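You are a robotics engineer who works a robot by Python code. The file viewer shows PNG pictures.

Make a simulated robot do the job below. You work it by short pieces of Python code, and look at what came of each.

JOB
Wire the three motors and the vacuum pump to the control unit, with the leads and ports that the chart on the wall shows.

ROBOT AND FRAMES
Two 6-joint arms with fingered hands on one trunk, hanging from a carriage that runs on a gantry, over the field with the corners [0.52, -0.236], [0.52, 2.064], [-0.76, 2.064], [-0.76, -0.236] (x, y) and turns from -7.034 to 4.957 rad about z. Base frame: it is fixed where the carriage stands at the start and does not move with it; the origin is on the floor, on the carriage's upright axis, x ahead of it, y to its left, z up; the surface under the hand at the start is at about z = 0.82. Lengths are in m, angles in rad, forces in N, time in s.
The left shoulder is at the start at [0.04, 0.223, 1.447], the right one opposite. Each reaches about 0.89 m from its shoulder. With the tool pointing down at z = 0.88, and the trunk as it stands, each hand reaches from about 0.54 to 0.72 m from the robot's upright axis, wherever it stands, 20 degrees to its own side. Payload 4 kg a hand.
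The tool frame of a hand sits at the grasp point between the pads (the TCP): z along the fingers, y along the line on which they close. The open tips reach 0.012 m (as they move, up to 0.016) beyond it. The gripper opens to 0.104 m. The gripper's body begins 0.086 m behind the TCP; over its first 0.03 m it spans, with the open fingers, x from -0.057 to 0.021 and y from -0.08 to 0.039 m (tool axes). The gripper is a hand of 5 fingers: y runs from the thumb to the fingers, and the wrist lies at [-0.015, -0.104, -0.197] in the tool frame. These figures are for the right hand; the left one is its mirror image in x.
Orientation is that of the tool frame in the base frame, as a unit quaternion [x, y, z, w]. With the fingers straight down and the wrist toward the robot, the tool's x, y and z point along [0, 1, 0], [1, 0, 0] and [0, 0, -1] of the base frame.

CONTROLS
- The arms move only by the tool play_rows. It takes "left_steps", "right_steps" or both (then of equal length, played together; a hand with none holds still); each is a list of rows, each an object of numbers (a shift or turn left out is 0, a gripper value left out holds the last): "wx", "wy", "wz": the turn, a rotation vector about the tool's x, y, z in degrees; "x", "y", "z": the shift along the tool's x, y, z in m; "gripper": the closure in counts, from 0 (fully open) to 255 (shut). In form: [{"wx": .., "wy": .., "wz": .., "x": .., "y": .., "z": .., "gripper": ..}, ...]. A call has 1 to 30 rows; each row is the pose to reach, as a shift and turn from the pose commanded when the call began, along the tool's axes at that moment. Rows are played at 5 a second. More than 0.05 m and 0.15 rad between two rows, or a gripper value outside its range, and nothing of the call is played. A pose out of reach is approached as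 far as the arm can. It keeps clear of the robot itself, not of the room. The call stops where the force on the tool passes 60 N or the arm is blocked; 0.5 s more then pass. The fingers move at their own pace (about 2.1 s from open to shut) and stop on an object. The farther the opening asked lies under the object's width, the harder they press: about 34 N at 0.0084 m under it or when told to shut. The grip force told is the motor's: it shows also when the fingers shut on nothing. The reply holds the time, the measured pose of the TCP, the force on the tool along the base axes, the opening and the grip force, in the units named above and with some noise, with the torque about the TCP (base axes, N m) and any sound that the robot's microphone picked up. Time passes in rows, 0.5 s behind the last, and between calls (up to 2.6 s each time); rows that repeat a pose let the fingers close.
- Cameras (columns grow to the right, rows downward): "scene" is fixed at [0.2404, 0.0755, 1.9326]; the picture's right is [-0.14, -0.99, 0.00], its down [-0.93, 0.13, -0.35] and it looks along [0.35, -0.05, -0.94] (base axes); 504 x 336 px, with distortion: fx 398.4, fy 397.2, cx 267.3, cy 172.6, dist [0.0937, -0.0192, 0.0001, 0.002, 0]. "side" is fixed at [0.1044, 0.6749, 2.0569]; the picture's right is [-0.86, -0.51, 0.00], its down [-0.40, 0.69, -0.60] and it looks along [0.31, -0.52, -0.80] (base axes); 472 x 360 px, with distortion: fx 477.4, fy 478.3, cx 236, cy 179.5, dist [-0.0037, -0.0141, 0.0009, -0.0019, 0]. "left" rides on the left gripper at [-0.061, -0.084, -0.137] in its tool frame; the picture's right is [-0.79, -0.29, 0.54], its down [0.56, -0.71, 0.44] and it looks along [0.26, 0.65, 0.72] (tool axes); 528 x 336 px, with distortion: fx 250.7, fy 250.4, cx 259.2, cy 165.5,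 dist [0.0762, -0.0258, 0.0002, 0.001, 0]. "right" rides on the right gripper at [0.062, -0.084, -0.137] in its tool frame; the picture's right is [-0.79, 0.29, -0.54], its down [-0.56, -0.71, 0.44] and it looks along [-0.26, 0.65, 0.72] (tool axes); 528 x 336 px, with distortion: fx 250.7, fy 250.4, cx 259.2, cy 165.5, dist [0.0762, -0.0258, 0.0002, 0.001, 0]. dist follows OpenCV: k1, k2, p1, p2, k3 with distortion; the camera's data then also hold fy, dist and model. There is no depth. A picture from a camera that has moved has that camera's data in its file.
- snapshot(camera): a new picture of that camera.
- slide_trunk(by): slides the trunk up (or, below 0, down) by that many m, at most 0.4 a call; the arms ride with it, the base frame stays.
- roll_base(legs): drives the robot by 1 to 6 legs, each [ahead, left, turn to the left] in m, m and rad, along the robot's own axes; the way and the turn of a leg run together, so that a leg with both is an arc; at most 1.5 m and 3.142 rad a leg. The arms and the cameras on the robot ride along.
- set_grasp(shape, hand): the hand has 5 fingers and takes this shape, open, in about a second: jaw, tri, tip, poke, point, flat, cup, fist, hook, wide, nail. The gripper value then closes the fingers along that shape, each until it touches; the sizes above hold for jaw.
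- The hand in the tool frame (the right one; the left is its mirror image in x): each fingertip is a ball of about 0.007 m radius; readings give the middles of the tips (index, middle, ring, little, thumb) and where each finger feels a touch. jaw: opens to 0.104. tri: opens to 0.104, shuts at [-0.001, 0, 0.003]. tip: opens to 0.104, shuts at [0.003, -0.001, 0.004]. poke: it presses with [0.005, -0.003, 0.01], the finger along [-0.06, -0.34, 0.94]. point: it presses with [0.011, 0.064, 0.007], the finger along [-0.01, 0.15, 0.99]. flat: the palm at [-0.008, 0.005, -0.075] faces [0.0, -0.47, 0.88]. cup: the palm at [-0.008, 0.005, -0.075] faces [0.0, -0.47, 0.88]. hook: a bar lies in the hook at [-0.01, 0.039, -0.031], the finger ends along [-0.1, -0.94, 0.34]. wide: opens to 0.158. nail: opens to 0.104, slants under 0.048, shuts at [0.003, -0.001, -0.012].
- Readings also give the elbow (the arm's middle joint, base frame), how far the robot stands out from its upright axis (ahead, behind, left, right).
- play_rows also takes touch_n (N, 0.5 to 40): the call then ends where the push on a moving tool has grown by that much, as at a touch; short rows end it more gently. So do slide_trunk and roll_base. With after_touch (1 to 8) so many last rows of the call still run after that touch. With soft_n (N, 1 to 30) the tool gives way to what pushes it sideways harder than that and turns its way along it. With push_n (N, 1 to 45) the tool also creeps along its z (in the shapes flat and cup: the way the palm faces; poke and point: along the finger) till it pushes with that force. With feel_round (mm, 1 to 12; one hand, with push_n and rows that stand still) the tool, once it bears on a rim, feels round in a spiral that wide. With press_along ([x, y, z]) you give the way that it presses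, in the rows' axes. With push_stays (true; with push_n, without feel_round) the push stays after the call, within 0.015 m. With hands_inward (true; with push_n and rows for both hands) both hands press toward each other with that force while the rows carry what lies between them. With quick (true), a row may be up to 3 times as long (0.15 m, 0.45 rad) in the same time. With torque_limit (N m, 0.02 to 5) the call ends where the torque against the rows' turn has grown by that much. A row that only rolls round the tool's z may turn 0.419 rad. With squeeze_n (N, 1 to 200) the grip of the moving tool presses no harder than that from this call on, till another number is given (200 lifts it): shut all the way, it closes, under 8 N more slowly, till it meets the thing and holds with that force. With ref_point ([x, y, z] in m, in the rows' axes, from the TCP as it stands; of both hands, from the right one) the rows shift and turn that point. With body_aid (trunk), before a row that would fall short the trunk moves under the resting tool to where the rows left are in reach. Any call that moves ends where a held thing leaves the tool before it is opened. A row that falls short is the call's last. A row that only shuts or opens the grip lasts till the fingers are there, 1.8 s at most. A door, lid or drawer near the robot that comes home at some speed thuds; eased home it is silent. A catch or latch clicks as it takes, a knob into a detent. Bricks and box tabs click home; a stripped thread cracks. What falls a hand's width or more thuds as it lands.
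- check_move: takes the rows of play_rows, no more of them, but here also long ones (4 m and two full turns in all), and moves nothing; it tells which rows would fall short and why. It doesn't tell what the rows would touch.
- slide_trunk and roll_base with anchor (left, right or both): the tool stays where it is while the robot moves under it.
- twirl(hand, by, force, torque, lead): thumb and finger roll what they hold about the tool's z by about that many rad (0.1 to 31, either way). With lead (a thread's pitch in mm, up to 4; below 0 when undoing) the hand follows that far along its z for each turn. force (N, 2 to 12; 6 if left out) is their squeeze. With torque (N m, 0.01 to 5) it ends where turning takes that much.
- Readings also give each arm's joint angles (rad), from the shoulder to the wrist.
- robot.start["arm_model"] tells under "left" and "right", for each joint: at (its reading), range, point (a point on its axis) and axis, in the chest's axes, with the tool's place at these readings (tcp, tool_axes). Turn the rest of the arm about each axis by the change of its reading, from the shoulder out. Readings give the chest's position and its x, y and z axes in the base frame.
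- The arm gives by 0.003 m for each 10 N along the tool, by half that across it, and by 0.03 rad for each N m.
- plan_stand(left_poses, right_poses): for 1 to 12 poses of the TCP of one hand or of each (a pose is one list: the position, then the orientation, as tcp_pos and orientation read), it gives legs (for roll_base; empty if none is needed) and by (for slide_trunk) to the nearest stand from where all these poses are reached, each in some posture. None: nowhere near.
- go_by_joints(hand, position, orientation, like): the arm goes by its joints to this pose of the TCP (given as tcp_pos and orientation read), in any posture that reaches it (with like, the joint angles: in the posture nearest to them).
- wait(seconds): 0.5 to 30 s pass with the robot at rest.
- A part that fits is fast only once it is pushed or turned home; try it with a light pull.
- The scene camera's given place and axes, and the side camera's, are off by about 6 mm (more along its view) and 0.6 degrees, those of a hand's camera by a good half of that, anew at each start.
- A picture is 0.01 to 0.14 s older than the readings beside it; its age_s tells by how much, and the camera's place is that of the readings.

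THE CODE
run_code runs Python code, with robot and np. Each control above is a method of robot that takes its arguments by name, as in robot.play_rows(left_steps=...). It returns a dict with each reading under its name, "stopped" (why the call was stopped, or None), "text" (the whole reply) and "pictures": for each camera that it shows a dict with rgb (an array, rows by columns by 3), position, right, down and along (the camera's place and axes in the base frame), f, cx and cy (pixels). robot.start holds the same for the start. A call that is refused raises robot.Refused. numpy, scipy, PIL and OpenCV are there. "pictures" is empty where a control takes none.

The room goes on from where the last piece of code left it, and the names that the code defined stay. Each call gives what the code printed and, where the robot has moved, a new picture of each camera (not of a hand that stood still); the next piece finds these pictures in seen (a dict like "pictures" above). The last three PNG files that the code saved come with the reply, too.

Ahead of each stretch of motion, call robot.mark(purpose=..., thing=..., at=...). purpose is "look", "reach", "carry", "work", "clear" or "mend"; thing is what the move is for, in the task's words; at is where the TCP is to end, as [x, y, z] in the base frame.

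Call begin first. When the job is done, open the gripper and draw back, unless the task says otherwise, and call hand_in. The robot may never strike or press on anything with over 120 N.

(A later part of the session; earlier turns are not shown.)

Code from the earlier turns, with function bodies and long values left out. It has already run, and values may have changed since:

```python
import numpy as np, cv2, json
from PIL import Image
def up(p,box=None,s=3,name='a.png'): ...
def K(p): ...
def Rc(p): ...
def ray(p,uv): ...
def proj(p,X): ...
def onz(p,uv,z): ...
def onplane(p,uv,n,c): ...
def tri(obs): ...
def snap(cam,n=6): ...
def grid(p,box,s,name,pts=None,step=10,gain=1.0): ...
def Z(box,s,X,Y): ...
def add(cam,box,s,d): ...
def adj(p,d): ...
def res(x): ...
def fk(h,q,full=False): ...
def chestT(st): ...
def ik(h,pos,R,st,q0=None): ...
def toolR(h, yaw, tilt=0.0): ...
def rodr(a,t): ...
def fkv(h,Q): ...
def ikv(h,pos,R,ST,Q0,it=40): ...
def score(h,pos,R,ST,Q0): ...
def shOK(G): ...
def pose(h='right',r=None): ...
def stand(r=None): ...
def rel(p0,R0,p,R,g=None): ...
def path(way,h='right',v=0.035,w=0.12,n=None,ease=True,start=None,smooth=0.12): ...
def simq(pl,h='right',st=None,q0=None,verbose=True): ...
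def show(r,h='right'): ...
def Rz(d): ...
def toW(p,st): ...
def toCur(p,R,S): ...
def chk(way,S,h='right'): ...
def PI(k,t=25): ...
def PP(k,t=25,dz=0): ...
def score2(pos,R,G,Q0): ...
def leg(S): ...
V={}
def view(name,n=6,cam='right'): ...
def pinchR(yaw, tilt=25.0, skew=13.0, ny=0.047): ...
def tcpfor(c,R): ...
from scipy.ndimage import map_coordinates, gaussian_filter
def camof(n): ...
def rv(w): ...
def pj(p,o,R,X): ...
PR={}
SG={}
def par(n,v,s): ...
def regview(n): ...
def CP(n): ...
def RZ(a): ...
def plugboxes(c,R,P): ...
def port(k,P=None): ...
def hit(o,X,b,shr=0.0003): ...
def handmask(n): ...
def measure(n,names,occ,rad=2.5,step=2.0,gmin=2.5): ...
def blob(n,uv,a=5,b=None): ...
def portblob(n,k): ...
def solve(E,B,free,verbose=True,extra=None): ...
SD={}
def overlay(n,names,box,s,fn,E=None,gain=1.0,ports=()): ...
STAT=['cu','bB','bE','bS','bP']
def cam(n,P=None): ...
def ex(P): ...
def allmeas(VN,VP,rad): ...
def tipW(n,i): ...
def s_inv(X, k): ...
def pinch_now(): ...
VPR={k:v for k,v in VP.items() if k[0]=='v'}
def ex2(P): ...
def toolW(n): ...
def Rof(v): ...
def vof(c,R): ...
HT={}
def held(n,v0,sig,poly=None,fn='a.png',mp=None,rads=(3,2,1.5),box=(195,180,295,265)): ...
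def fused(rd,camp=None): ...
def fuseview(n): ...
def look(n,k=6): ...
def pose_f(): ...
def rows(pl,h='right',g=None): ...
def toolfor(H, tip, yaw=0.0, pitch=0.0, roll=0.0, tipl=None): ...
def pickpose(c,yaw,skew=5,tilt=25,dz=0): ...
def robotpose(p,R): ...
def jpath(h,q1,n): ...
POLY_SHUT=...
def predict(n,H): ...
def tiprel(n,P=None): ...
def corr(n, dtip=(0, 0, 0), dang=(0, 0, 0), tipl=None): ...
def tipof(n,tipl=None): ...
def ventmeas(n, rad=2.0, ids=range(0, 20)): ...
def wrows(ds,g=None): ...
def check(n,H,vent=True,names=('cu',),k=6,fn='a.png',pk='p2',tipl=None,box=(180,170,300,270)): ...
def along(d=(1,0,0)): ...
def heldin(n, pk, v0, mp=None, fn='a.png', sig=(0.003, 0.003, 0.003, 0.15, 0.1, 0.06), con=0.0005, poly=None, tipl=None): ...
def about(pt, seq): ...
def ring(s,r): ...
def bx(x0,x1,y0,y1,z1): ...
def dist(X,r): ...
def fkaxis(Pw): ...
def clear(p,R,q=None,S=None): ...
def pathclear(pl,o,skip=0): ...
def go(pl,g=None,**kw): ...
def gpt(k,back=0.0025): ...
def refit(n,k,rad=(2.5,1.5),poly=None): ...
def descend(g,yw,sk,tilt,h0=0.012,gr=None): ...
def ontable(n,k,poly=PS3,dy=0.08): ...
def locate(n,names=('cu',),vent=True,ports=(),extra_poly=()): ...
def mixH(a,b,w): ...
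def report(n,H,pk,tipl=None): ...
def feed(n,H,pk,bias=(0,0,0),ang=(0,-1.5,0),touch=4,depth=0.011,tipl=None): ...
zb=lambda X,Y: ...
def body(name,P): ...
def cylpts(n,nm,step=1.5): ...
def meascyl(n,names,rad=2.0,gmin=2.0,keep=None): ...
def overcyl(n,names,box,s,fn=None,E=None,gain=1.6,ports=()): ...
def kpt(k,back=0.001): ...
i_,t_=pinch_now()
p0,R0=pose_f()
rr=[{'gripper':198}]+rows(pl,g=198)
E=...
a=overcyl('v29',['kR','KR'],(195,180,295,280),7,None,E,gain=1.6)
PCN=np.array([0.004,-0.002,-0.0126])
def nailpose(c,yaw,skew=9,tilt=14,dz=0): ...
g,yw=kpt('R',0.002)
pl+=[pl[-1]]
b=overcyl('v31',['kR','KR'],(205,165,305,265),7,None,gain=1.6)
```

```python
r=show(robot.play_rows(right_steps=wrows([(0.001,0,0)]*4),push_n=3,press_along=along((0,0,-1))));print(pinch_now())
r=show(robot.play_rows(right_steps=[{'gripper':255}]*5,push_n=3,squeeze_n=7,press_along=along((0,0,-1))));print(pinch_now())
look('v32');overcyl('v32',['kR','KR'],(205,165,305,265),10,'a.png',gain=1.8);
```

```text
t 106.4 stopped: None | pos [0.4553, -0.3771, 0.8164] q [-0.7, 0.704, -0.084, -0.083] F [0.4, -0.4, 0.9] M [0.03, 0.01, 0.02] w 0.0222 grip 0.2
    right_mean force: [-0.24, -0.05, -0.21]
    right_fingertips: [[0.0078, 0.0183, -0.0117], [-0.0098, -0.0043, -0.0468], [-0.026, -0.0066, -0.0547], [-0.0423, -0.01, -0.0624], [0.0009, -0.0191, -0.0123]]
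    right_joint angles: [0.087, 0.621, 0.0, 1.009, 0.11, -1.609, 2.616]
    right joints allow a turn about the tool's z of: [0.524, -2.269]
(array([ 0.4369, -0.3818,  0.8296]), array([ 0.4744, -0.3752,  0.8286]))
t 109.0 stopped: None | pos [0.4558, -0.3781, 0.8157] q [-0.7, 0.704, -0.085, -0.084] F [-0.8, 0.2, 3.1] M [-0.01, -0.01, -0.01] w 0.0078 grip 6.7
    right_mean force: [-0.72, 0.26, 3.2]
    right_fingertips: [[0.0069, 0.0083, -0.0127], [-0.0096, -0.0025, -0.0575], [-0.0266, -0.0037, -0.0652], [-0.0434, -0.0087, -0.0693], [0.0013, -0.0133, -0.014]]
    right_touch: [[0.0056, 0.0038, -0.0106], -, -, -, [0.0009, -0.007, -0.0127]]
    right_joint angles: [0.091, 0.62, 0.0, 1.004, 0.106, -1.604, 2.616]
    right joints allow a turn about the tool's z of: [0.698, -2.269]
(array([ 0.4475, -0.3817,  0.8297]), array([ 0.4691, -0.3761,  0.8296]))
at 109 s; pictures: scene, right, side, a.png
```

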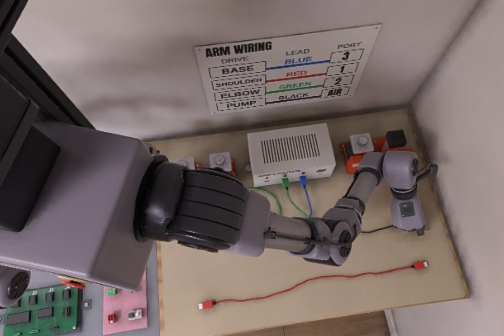

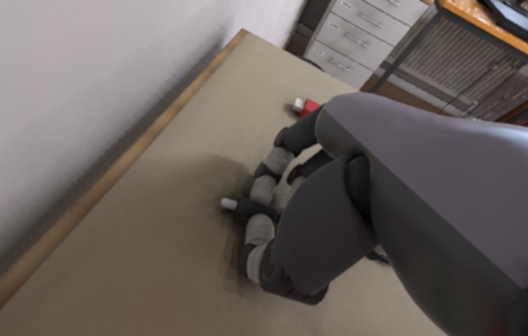

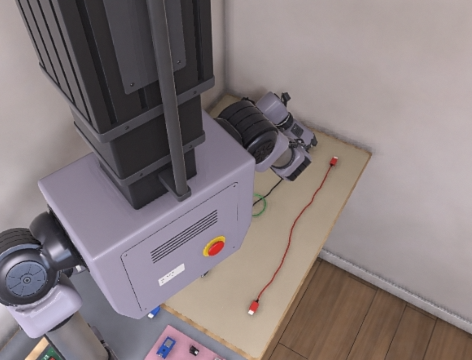

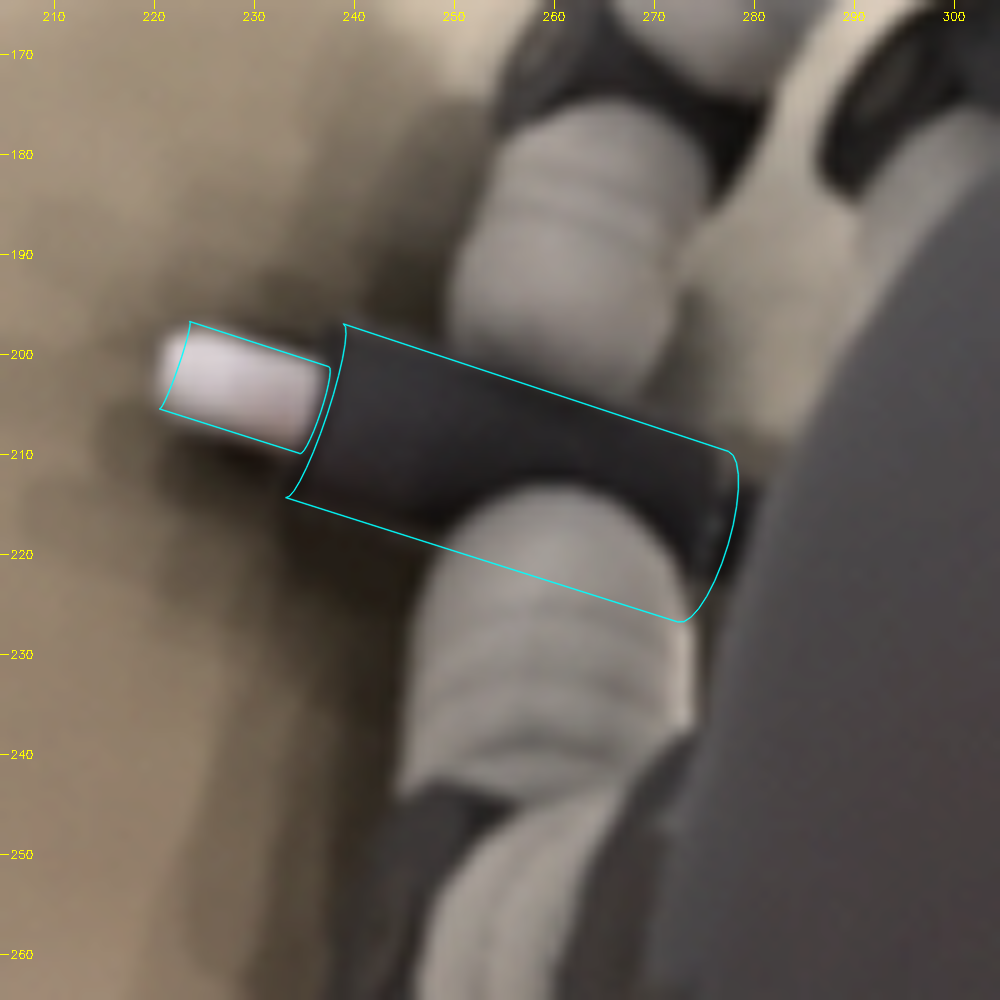

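```python
robot.mark(purpose="carry",thing="black lead's right plug to the PUMP",at=[0.59,-0.365,0.848])
r=show(robot.play_rows(right_steps=wrows([(0,0,z) for z in (0.004,0.012,0.02,0.028,0.034)])));print(pinch_now())
look('v33')
p,R=toolW('v32');c,Rb,_=body('kR',PR);HK0=(R.T@(c-p),R.T@Rb);PR['hv33']=predict('v33',HK0)
overcyl('v33',['yv33','Yv33'],(205,165,305,265),10,'a.png',gain=1.6);
```

```text
t 110.3 stopped: None | pos [0.4542, -0.3756, 0.8461] q [-0.7, 0.704, -0.085, -0.084] F [-1.1, 0.7, -0.1] M [0.01, 0.0, -0.04] w 0.0072 grip 7.4
    right_fingertips: [[0.0065, 0.0069, -0.0121], [-0.0096, -0.0025, -0.0575], [-0.0266, -0.0037, -0.0652], [-0.0429, -0.007, -0.0703], [0.0013, -0.0133, -0.014]]
    right_touch: [[0.005, 0.0033, -0.0107], -, -, -, [0.0011, -0.0074, -0.0125]]
    right_joint angles: [0.021, 0.677, 0.0, 1.166, 0.18, -1.709, 2.641]
    right joints allow a turn about the tool's z of: [0.524, -2.269]
(array([ 0.4473, -0.379 ,  0.8594]), array([ 0.4675, -0.3736,  0.86  ]))
at 110 s; pictures: scene, right, side, a.png
```

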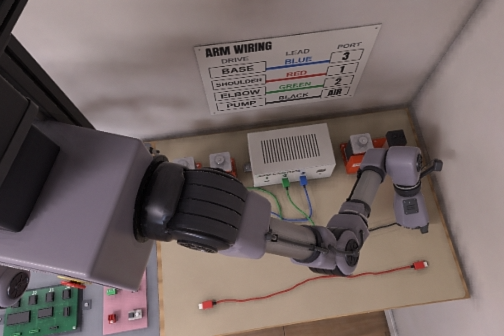

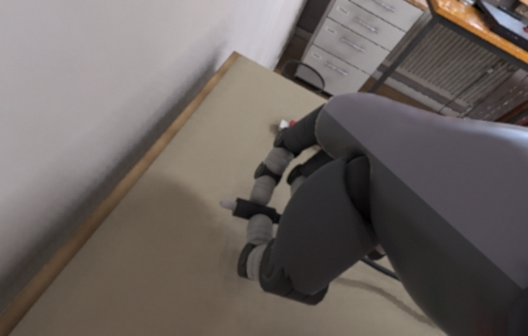

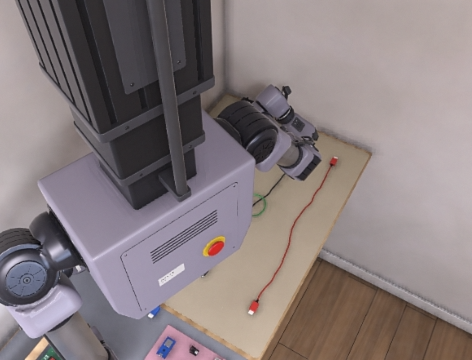

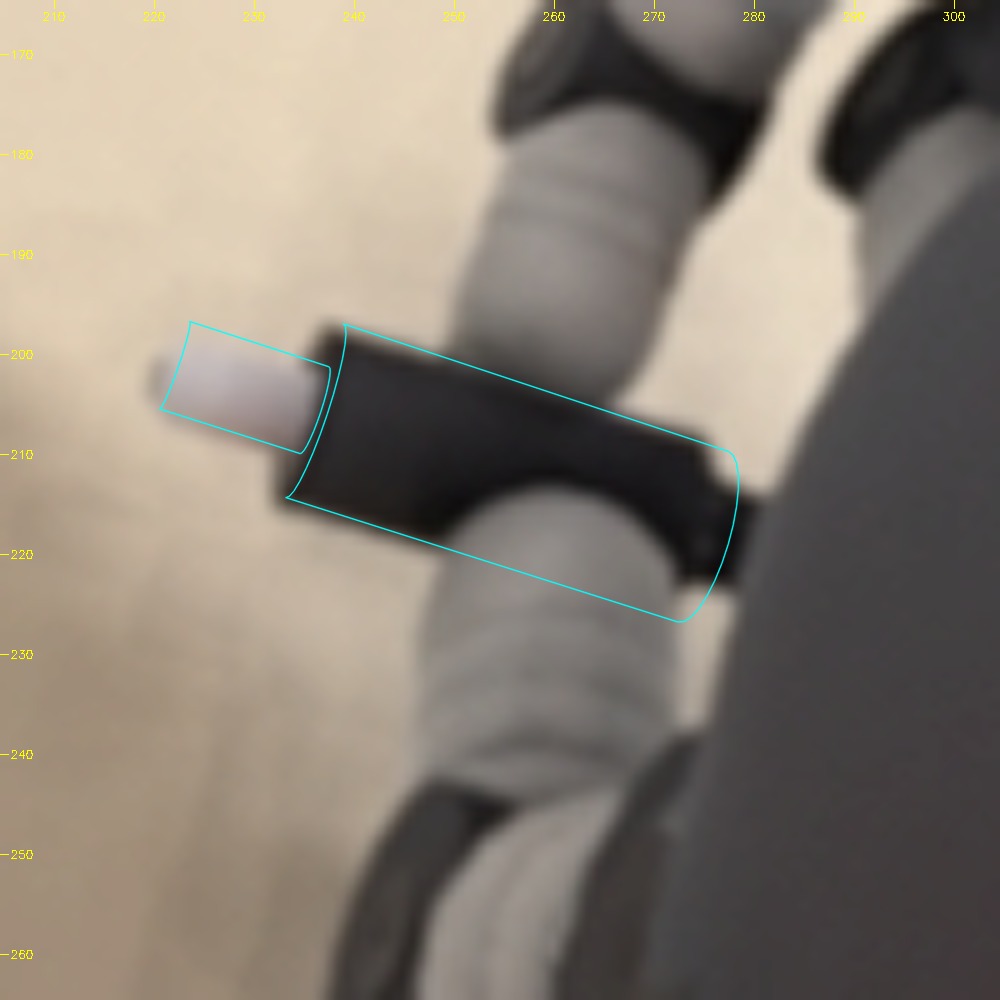

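```python
PN=[[(247,200),(252,160),(330,88),(528,110),(528,336),(235,336),(243,225),(248,215),(258,210),(268,213),(275,221),(279,222),(283,205),(288,180),(277,190),(270,207),(262,208),(248,203)]]
def heldk(n,v0,sig=(.002,.002,.0005,.08,.012,1e-3),fn='a.png',rads=(2.5,2,1.5),poly=None,tipw=True,xmax=None):
    V[n]['poly']=PN if poly is None else poly;par('h'+n,v0,sig)
    def kp(nm,U,X):
        ok=np.ones(len(U),bool)
        if nm[0]=='y': ok&=~((U[:,0]==-1))&~((U[:,0]==1)&(np.abs(np.arctan2(U[:,2],U[:,1])-np.pi/3)<0))
        else: ok&=U[:,0]<1
        if xmax is not None: ok&=X[:,0]<xmax
        return ok
    for rad in rads:
        E=meascyl(n,['y'+n]+(['Y'+n] if tipw else []),rad,gmin=4,keep=kp);solve(E,[],['h'+n],verbose=False)
    v=PR['h'+n];p,R=toolW(n);HT[n]=(R.T@(v[:3]-p),R.T@Rof(v))
    print(n,'centre',v[:3],'yaw,pitch',np.degrees(v[3:5]).round(1),'sd',(SD['h'+n][:3]*1e3).round(2),np.degrees(SD['h'+n][3:5]).round(1),'in tool',HT[n][0],HT[n][1][:,0],'tips',(tiprel(n)*1e3).round(1).tolist())
    if fn: overcyl(n,['y'+n,'Y'+n],(205,170,305,255),10,fn,E,gain=1.6)
PR['cyl'][0]=0.0255
heldk('v33',PR['hv33']+[0,-0.001,0,0,0,0],fn='b.png');KT=PR['cyl'][0]/2+0.0095
H=HT['v33'];p0,R0=pose_f()
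tg=toolfor(H,port('pP')+[-0.045,0,0],0,0,tipl=KT)
pl=path([toolfor(H,[0.52,-0.385,0.868],-40,tipl=KT),tg],v=0.02,w=0.1,start=(p0,R0))
fin=toolfor(H,port('pP')+[0.009,0,0],0,0,tipl=KT);print('home clearance',clear(*fin))
r=go(pl,squeeze_n=16)
if r:
    look('v34',10);heldk('v34',predict('v34',H));overlay('v34',['bP','bS'],(0,0,330,336),3,'c.png',ports=['pP','pS']);
```

```text
v33 centre [ 0.4571 -0.3794  0.8568] yaw,pitch [-79.   0.] sd [0.32 0.23 0.48] [0.8 0.7] in tool [ 0.0058 -0.0031 -0.0102] [ 0.9528 -0.1947  0.2328] tips [[-1.7, -9.8, 2.0], [-3.2, 11.0, 2.7]]
home clearance {'wrist': ('S', np.float64(0.06)), 'cam': ('Ss', np.float64(0.046)), 'thumb': ('P', np.float64(0.003)), 'fing': ('P', np.float64(0.008))}
right 16 rows; max err 0.0000 min margin 0.30 end q [-0.33  0.76  1.48  0.04 -0.93  1.79] joints min y -0.323 max x 0.559 min z 0.992 elbow [ 0.27 -0.07  1.13] wrist [ 0.51 -0.25  1.04]
clearance {'wrist': ('Pm', 0.089), 'cam': ('wallR', 0.063), 'thumb': ('P', 0.057), 'fing': ('P', 0.062), 'fore': ('Sm', 0.051)}
t 113.8 stopped: None | pos [0.5505, -0.3688, 0.8504] q [0.988, -0.097, 0.118, 0.014] F [0.8, 0.5, -0.6] M [0.0, 0.03, -0.01] w 0.0041 grip 16.4
    right_fingertips: [[0.007, 0.0067, -0.012], [-0.0096, -0.0025, -0.0575], [-0.0266, -0.0037, -0.0652], [-0.0429, -0.007, -0.0703], [0.0004, -0.0114, -0.013]]
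    right_touch: [[0.0041, 0.0021, -0.0091], -, -, -, [0.0017, -0.0068, -0.0105]]
    right_joint angles: [-0.319, 0.756, 0.0, 1.477, 0.04, -0.934, 1.791]
    right joints allow a turn about the tool's z of: [2.094, -0.873]
v34 centre [ 0.5534 -0.3668  0.8609] yaw,pitch [-0.  0.] sd [0.26 0.3  0.48] [0.8 0.7] in tool [ 0.0053 -0.0034 -0.0103] [ 0.9529 -0.195   0.2324] tips [[-0.8, -10.2, 2.0], [-3.8, 8.9, 1.5]]
at 114 s; pictures: scene, right, side, b.png, a.png, c.png
```

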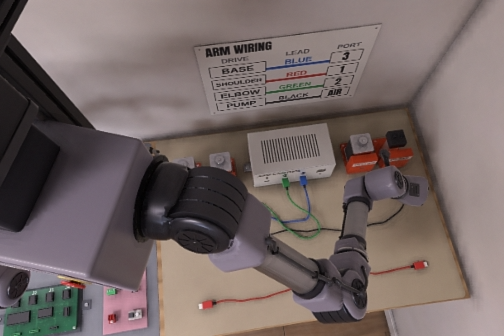

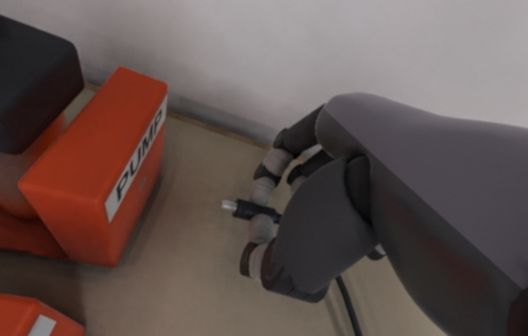

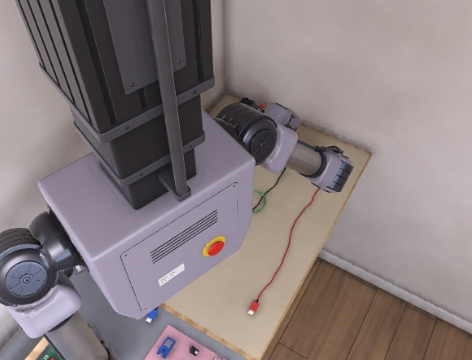

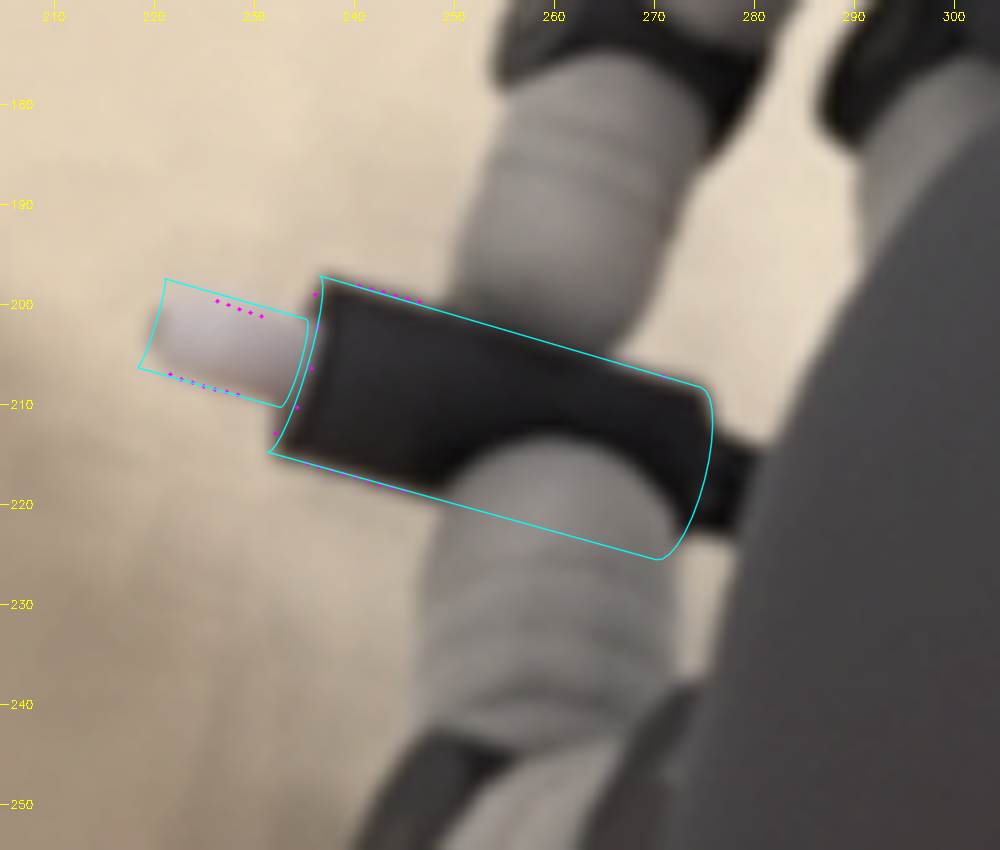

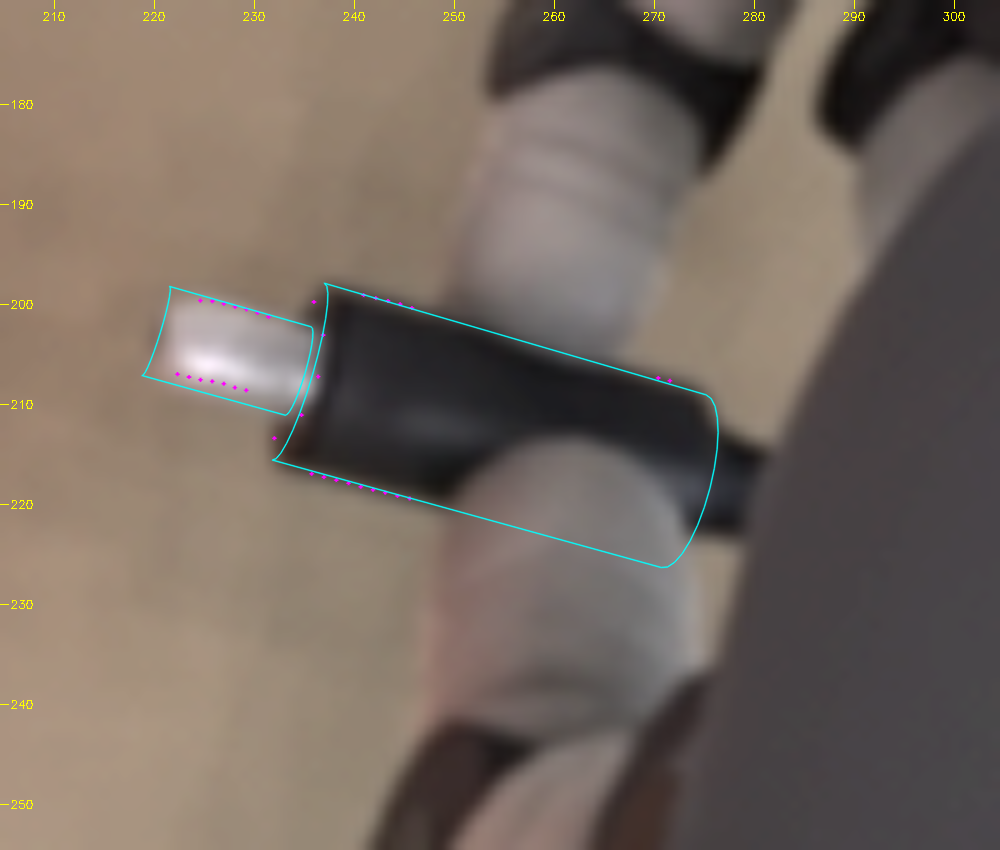

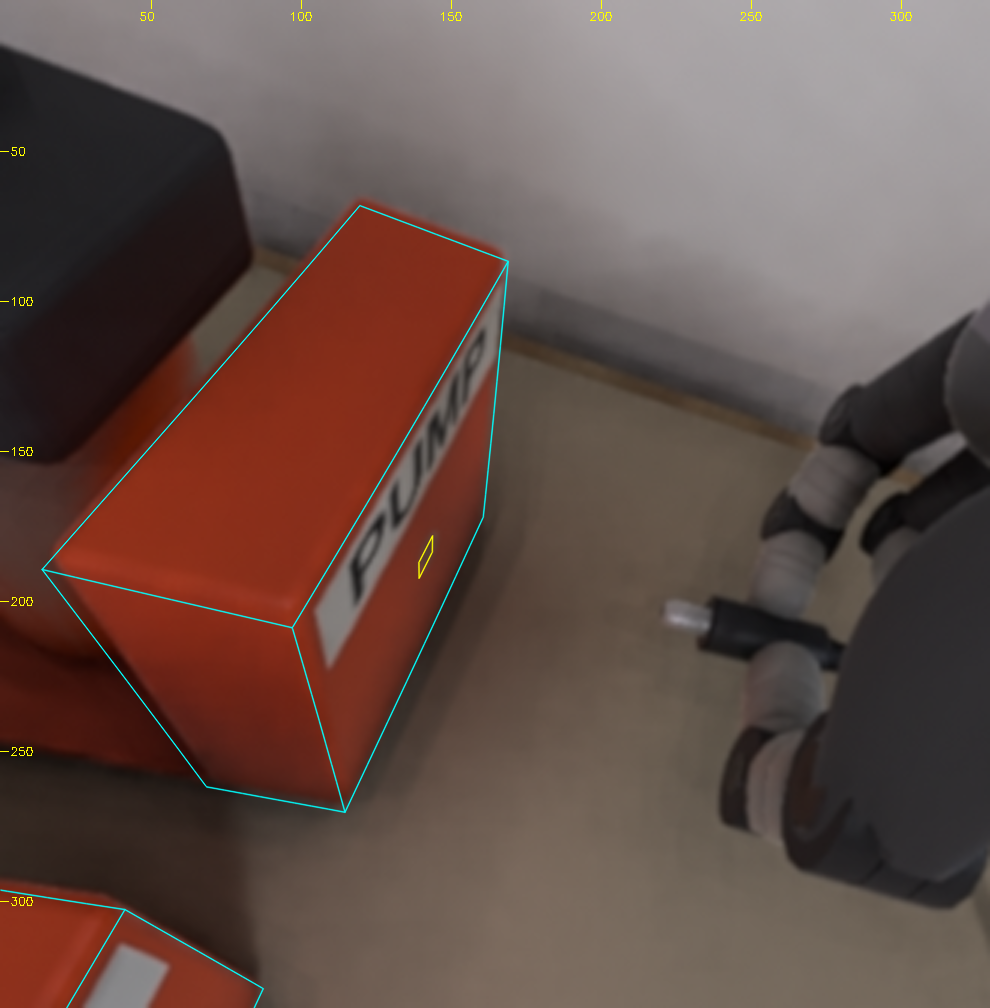

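```python
c1=[onplane(CP('v1'),Z((0,0),2,*q),[1,0,0],0.6197) for q in [(31,337),(137,279),(148,298),(45,356)]];print(np.array(c1),port('pP'))
c2=[onplane(CP('v34'),Z((0,0),3,*q),[1,0,0],0.6197) for q in [(314,611),(329,669),(500,290),(494,368)]];print(np.array(c2))
par('lab',[0.064,0.0605,0.0785,0.0],[.003,.003,.003,.001])
body2=body
def body(name,P):
    if name[0]=='L':
        zt,ya=P['tab'];R=RZ(ya);w,z0,z1,dy=P['lab'];return np.r_[P['b'+name[1]],zt]+R@[0,dy,(z0+z1)/2],R,np.array([1e-5,w/2,(z1-z0)/2])
    return body2(name,P)
def labmeas(n,k,rad=2.0):
    p=V[n];o,R=cam(n);nm='L'+k;c,Rb,hs=body(nm,PR);U=[];T=[]
    for s in np.linspace(-.9,.9,14): U+=[[-1,s,1],[-1,s,-1]];T+=[[0,1,0]]*2
    for s in np.linspace(-.5,.5,4): U+=[[-1,1,s],[-1,-1,s]];T+=[[0,0,1]]*2
    U=np.array(U,float);T=np.array(T,float);X=c+(U*hs)@Rb.T;uv=pj(p,o,R,X);t=pj(p,o,R,X+1e-4*T@Rb.T)-uv;t/=np.linalg.norm(t,axis=1)[:,None];nr=np.c_[-t[:,1],t[:,0]]
    out_=pj(p,o,R,X+1e-4*(U*(1-T)*[0,1,1])@Rb.T)-uv;nr*=np.sign((nr*out_).sum(1))[:,None]
    ok=(uv[:,0]>5)&(uv[:,0]<522)&(uv[:,1]>5)&(uv[:,1]<330)
    for q in STAT:
        if q!='b'+k: ok&=~hit(o,X,body(q,PR))
    U,uv,nr=U[ok],uv[ok],nr[ok];s=np.arange(-rad-1.5,rad+1.51,.25);pts=uv[:,None]+s[None,:,None]*nr[:,None]
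    # redness rises outward across the label's edge
    I=map_coordinates(p['sm'][:,:,0]-p['sm'][:,:,2],[pts[...,1],pts[...,0]],order=1,mode='nearest');Bl=map_coordinates(p['sm'][:,:,1],[pts[...,1],pts[...,0]],order=1,mode='nearest')
    g=np.clip(np.gradient(I,.25,axis=1),0,None);gm=g.max(1);w=np.clip(g-.4*gm[:,None],0,None);off=(w@s)/np.maximum(w.sum(1),1e-6);good=(gm>6)&(np.abs(off)<rad)
    return [(n,nm,U[good],(uv+off[:,None]*nr)[good],nr[good],np.ones(good.sum())*.8)] if good.any() else []
grid(V['v34'],(90,80,190,240),7,'b.png',gain=2);grid(V['v1'],(0,125,100,210),11,'c.png',gain=1.3)
```

```text
[[ 0.6197 -0.3321  0.8996]
 [ 0.6197 -0.3978  0.899 ]
 [ 0.6197 -0.3978  0.8796]
 [ 0.6197 -0.3308  0.8814]] [ 0.6199 -0.3652  0.8592]
[[ 0.6197 -0.3327  0.8997]
 [ 0.6197 -0.333   0.8814]
 [ 0.6197 -0.3966  0.8998]
 [ 0.6197 -0.3971  0.8798]]
at 114 s; pictures: b.png, c.png
```

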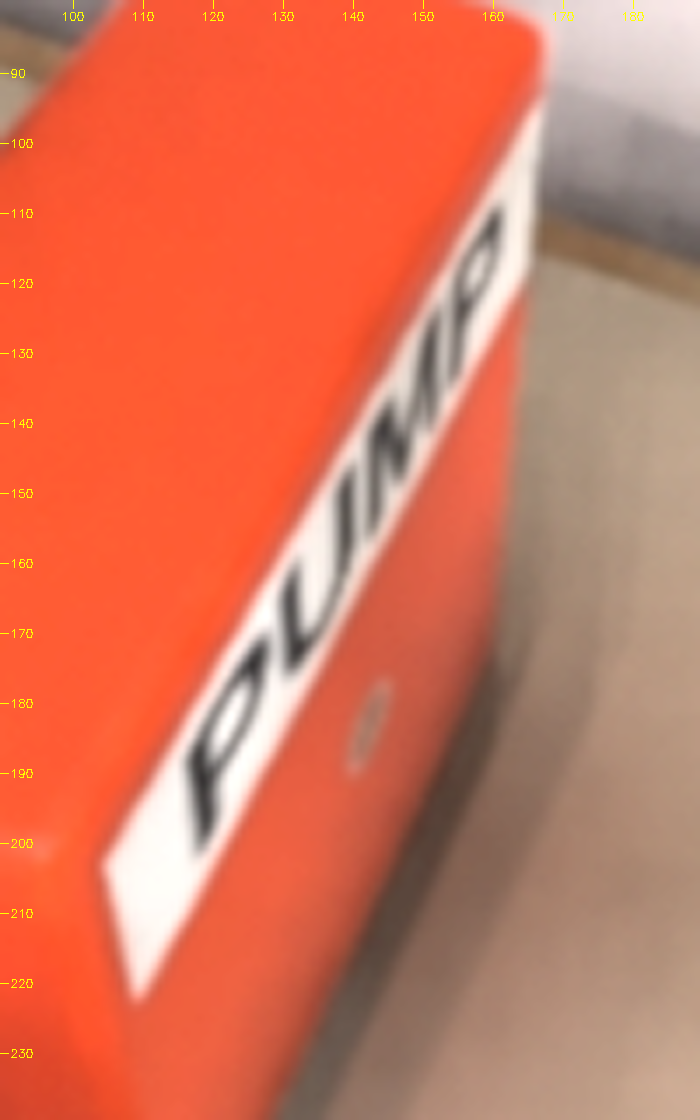

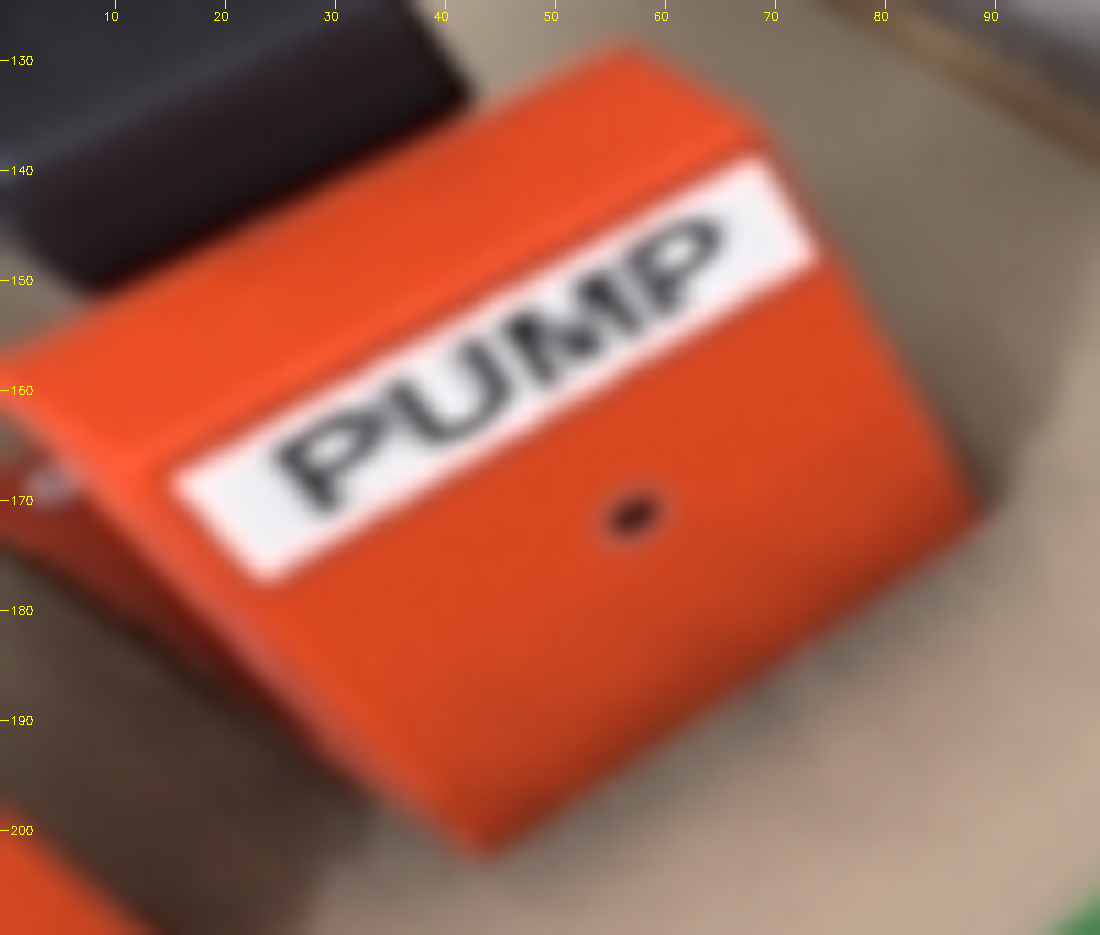

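```python
VR2={'v0':['cu'],'v2':['cu'],'v3':['cu'],'v4':['cu'],'v9':['cu'],'v5':['ggrR','GgrR','grdR'],'v6':['ggrR','GgrR','grdR','GrdR'],'v1':['ggrR','GgrR','grdR','GrdR']}
VR2['v0']+=['ggrR','GgrR']
LV={'v0':'SP','v1':'P','v2':'SP','v34':'P','v9':'S','v19':'S'}
V['v9']['poly']=POLY_SHUT+[[(100,336),(150,240),(175,215),(200,230),(120,336)]];V['v19']['poly']=POLY_SHUT+[[(95,255),(200,255),(200,320),(95,320)]];VR2['v19']=['cu']
XB=[('v34','pP',np.array(Z((90,80),7,369,727)))]
def glob(extra_free=(),VV=('v0','v2','v4','v9','v10','v19'),verbose=True):
    E,B=allmeas(VR2,VPR,1.5)
    for n in VV: E+=ventmeas(n)
    for n,ks in LV.items():
        for k in ks: E+=labmeas(n,k)
    vs_=sorted(set([e[0] for e in E]+[b[0] for b in B+XB]))
    fr=['m_right','tab','cu','vent','lab','bS','bP','ggrR','grdR','op1','op2','op3','opA','opS','opP','s1','s2']+['d_'+n for n in vs_]+list(extra_free)
    solve(E,B+XB,fr,extra=ex2)
    if verbose:
        for k in fr:
            if k[:2]!='d_': print(k,PR[k],SD[k])
    return E,B
Hk=HT['v34'];old=PR['m_right'].copy()
glob(verbose=False);E,B=glob();print(PR['m_right']-old,PR['d_v34'])
print([(n,k,(pj(V[n],*cam(n),port(k)[None])[0]-uv).round(2).tolist()) for n,k,uv in B+XB if k in('pP','pS')])
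heldk('v34',predict('v34',Hk),fn=None);report('v34',HT['v34'],'pP',KT)
overlay('v34',['LP'],(90,80,190,240),7,'a.png',E,gain=2,ports=['pP']);
```

```text
n 1244 rms 0.399
n 1241 rms 0.403
m_right [ 0.0017  0.0017  0.0027  0.0053 -0.0001 -0.0068] [0.0005 0.0004 0.0008 0.0012 0.0014 0.0014]
tab [0.8215 0.0007] [0.0006 0.002 ]
cu [ 0.6205 -0.0648  0.1289  0.2282  0.0979] [0.0008 0.0008 0.0003 0.0005 0.0003]
vent [ 0.03    0.0999  0.0787 -0.0738  0.003 ] [0.0001 0.0003 0.0002 0.0002 0.001 ]
lab [ 0.0656  0.0594  0.0794 -0.    ] [0.0005 0.0006 0.0005 0.001 ]
bS [ 0.62   -0.2645] [0.0008 0.0012]
bP [ 0.6201 -0.3642] [0.0008 0.0012]
ggrR [ 0.5485 -0.4246 -1.6597] [0.0007 0.0006 0.0079]
grdR [ 0.3332 -0.3587 -1.5351] [0.0006 0.0006 0.0149]
op1 [0.0784 0.0369] [0.0003 0.0004]
op2 [0.026  0.0371] [0.0002 0.0003]
op3 [-0.0262  0.0373] [0.0002 0.0004]
opA [-0.0783  0.0374] [0.0003 0.0004]
opS [-0.0001  0.0384] [0.0011 0.0007]
opP [-0.0006  0.0382] [0.001  0.0006]
s1 [-0.0007  0.0007 -0.    ] [0.0007 0.0007 0.0013]
s2 [ 0.0005  0.001  -0.0014] [0.0007 0.0006 0.0011]
[ 0.0004  0.0003 -0.0002  0.0007 -0.0026  0.0026] [ 0.0001  0.0004 -0.0001  0.0008  0.0002 -0.001 ]
[('v0', 'pS', [0.06, -0.05]), ('v0', 'pP', [0.14, -0.1]), ('v1', 'pP', [0.08, 0.04]), ('v2', 'pS', [0.01, 0.05]), ('v2', 'pP', [-0.06, 0.0]), ('v34', 'pP', [-0.08, -0.01])]
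v34 centre [ 0.5537 -0.3654  0.8607] yaw,pitch [-0.3  0. ] sd [0.26 0.31 0.48] [0.8 0.7] in tool [ 0.0053 -0.0037 -0.0103] [ 0.9533 -0.1931  0.2323] tips [[-0.8, -10.5, 2.0], [-3.8, 8.6, 1.5]]
v34 tip-port mm [-44.23  -0.67   1.01] ypr [-0.3  0.  -0.3]
at 114 s; pictures: a.png
```

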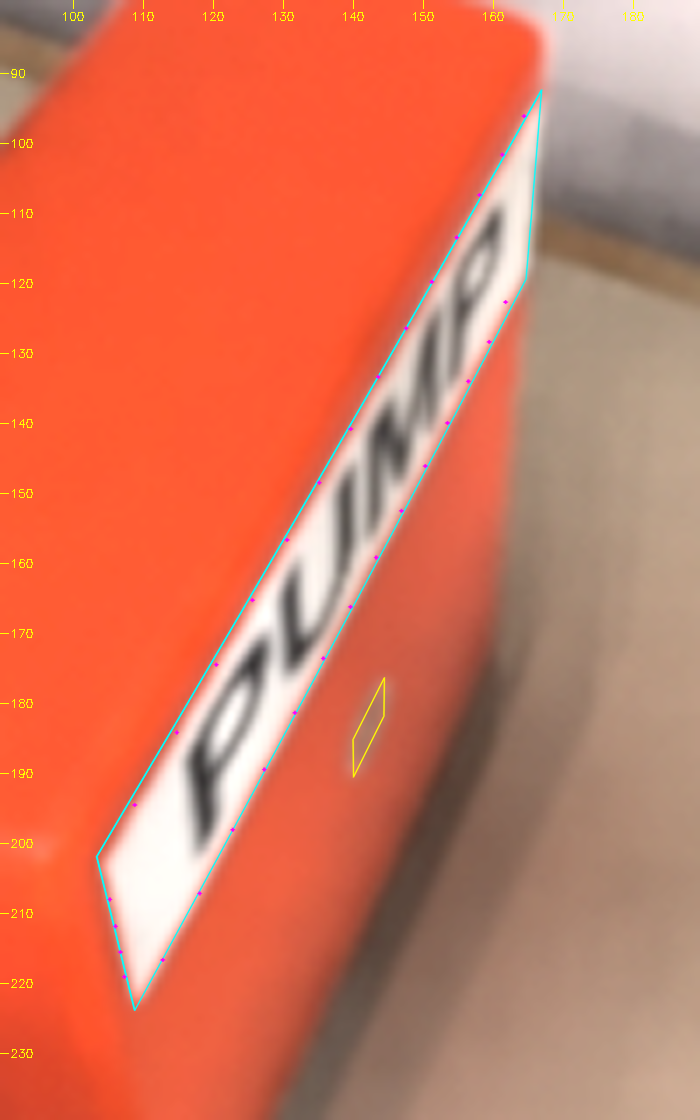

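```python
H=HT['v34'];e=report('v34',H,'pP',KT);p0,R0=pose_f()
d=np.array([-0.007,0,0])-e
r=go(path([(p0+d,R0)],v=0.011,start=(p0,R0)))
look('v35',8);PR['d_v35']=PR['d_v34']*0.5
heldk('v35',predict('v35',H),sig=(.001,.001,.0003,.03,.005,1e-3),tipw=False,fn='b.png');e=report('v35',HT['v35'],'pP',KT)
overlay('v35',['LP','bP'],(100,40,330,336),3,'c.png',ports=['pP'],gain=1.5);
```

```text
v34 tip-port mm [-44.23  -0.67   1.01] ypr [-0.3  0.  -0.3]
right 6 rows; max err 0.0000 min margin 0.84 end q [-0.18  0.67  1.42 -0.   -0.99  1.7 ] joints min y -0.289 max x 0.552 min z 0.994 elbow [ 0.31 -0.06  1.11] wrist [ 0.55 -0.25  1.04]
clearance {'wrist': ('S', 0.069), 'cam': ('Ss', 0.052), 'thumb': ('P', 0.018), 'fing': ('P', 0.023), 'fore': ('cu', 0.05)}
t 115.4 stopped: None | pos [0.5876, -0.3676, 0.8483] q [0.988, -0.098, 0.119, 0.013] F [0.0, 0.0, -0.3] M [-0.04, -0.04, -0.01] w 0.004 grip 16.4
    right_fingertips: [[0.007, 0.0067, -0.012], [-0.0096, -0.0025, -0.0575], [-0.0266, -0.0037, -0.0652], [-0.0429, -0.007, -0.0703], [0.0004, -0.0114, -0.013]]
    right_touch: [[0.0037, 0.0031, -0.0086], -, -, -, [0.0017, -0.0075, -0.0098]]
    right_joint angles: [-0.188, 0.674, 0.0, 1.428, 0.0, -0.988, 1.702]
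    right joints allow a turn about the tool's z of: [1.92, -0.873]
v35 centre [ 0.5903 -0.3648  0.8604] yaw,pitch [-2.8 -0.1] sd [0.22 0.22 0.29] [1.  0.3] in tool [ 0.0057 -0.0034 -0.0102] [ 0.9606 -0.1508  0.2334] tips [[-0.7, -10.1, 2.0], [-4.5, 8.8, 1.4]]
v35 tip-port mm [-7.6  -1.09  0.67] ypr [-2.8 -0.1 -0.3]
at 116 s; pictures: scene, right, side, b.png, c.png
```

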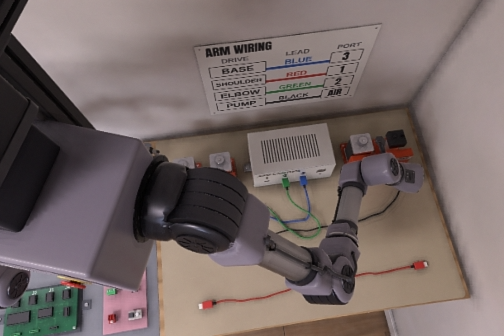

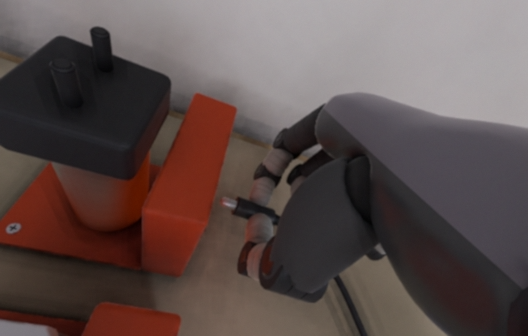

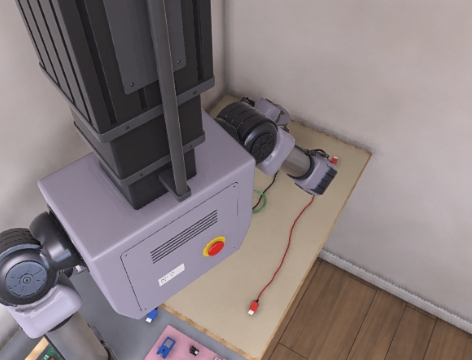

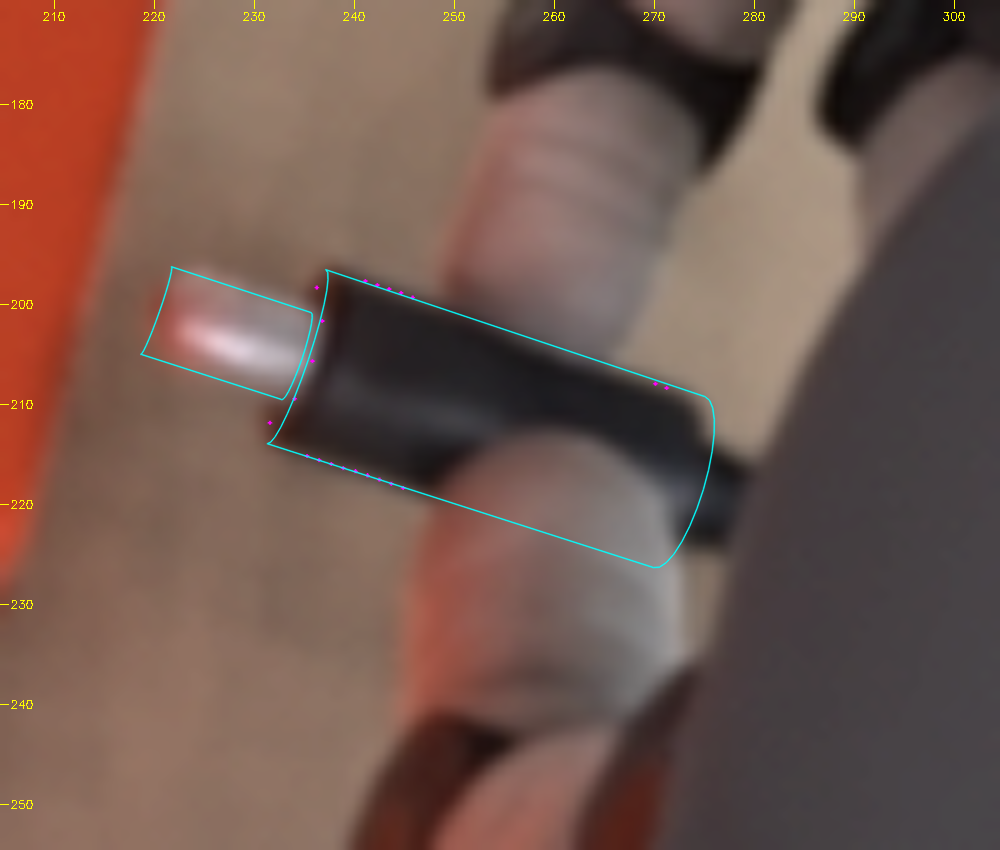

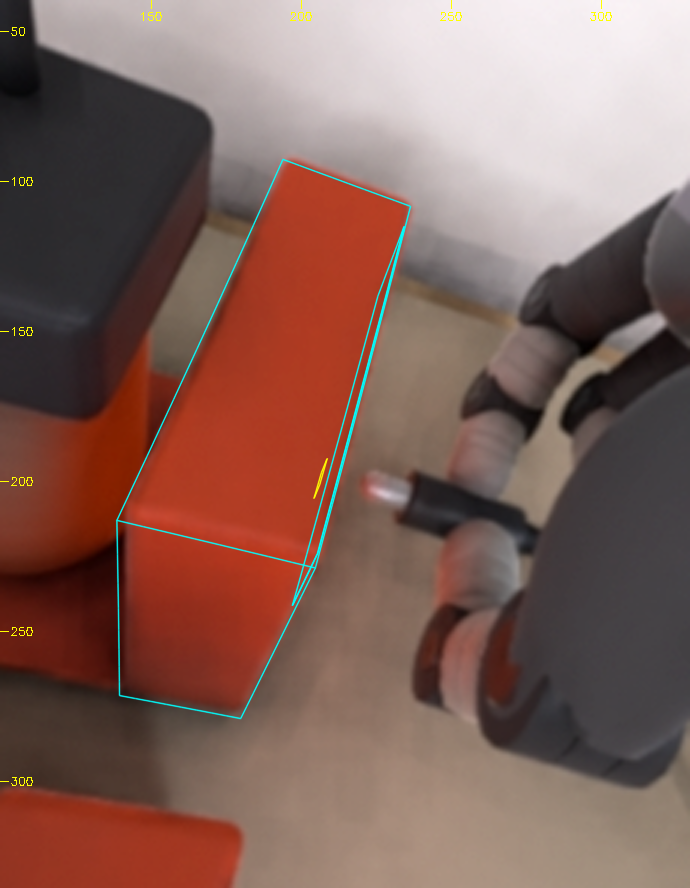

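```python
robot.mark(purpose="work",thing="black lead's right plug into the PUMP",at=toolfor(HT['v35'],port('pP')+[0.009,0,0],tipl=KT)[0].round(4).tolist())
r=feed('v35',HT['v35'],'pP',bias=(0,-0.0002,0.0001),ang=(0,-0.5,0),touch=4,tipl=KT)
def checkk(n,H,pk,d0=None,fn='a.png',loc=None):
    look(n,6)
    if loc: locate(n,**loc)
    elif d0 is not None: PR['d_'+n]=d0
    report(n,H,pk,KT);overcyl(n,['y'+n,'Y'+n],(195,170,305,255),10,fn,gain=1.6,ports=[pk])
checkk('v36',HT['v35'],'pP',PR['d_v35'].copy())
```

```text
v35 tip-port mm [-7.6  -1.09  0.67] ypr [-2.8 -0.1 -0.3]
t 118.7 stopped: stopped in row 10 (right hand): the force on the tool changed by as much as was asked; the commanded pose now lies on the row's line, as far along as the tool got | pos [0.5976, -0.3677, 0.8468] q [0.989, -0.075, 0.123, 0.006] F [-2.7, 0.1, 0.3] M [0.0, -0.05, -0.02] w 0.0041 grip 15.9
    right_fingertips: [[0.007, 0.0067, -0.012], [-0.0096, -0.0025, -0.0575], [-0.0266, -0.0037, -0.0652], [-0.0429, -0.007, -0.0703], [0.0006, -0.0118, -0.013]]
    right_touch: [[0.0053, 0.003, -0.0089], -, -, -, [0.0019, -0.0067, -0.0106]]
    right_joint angles: [-0.164, 0.665, 0.0, 1.405, 0.019, -0.948, 1.642]
    right joints allow a turn about the tool's z of: [1.745, -0.873]
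    stopped in row 10 (right hand): the force on the tool changed by as much as was asked; the commanded pose now lies on the row's line, as far along as the tool got
v36 tip-port mm [ 2.64 -0.14 -1.55] ypr [-0.  -0.6  0.2]
at 119 s; pictures: scene, right, side, a.png
```

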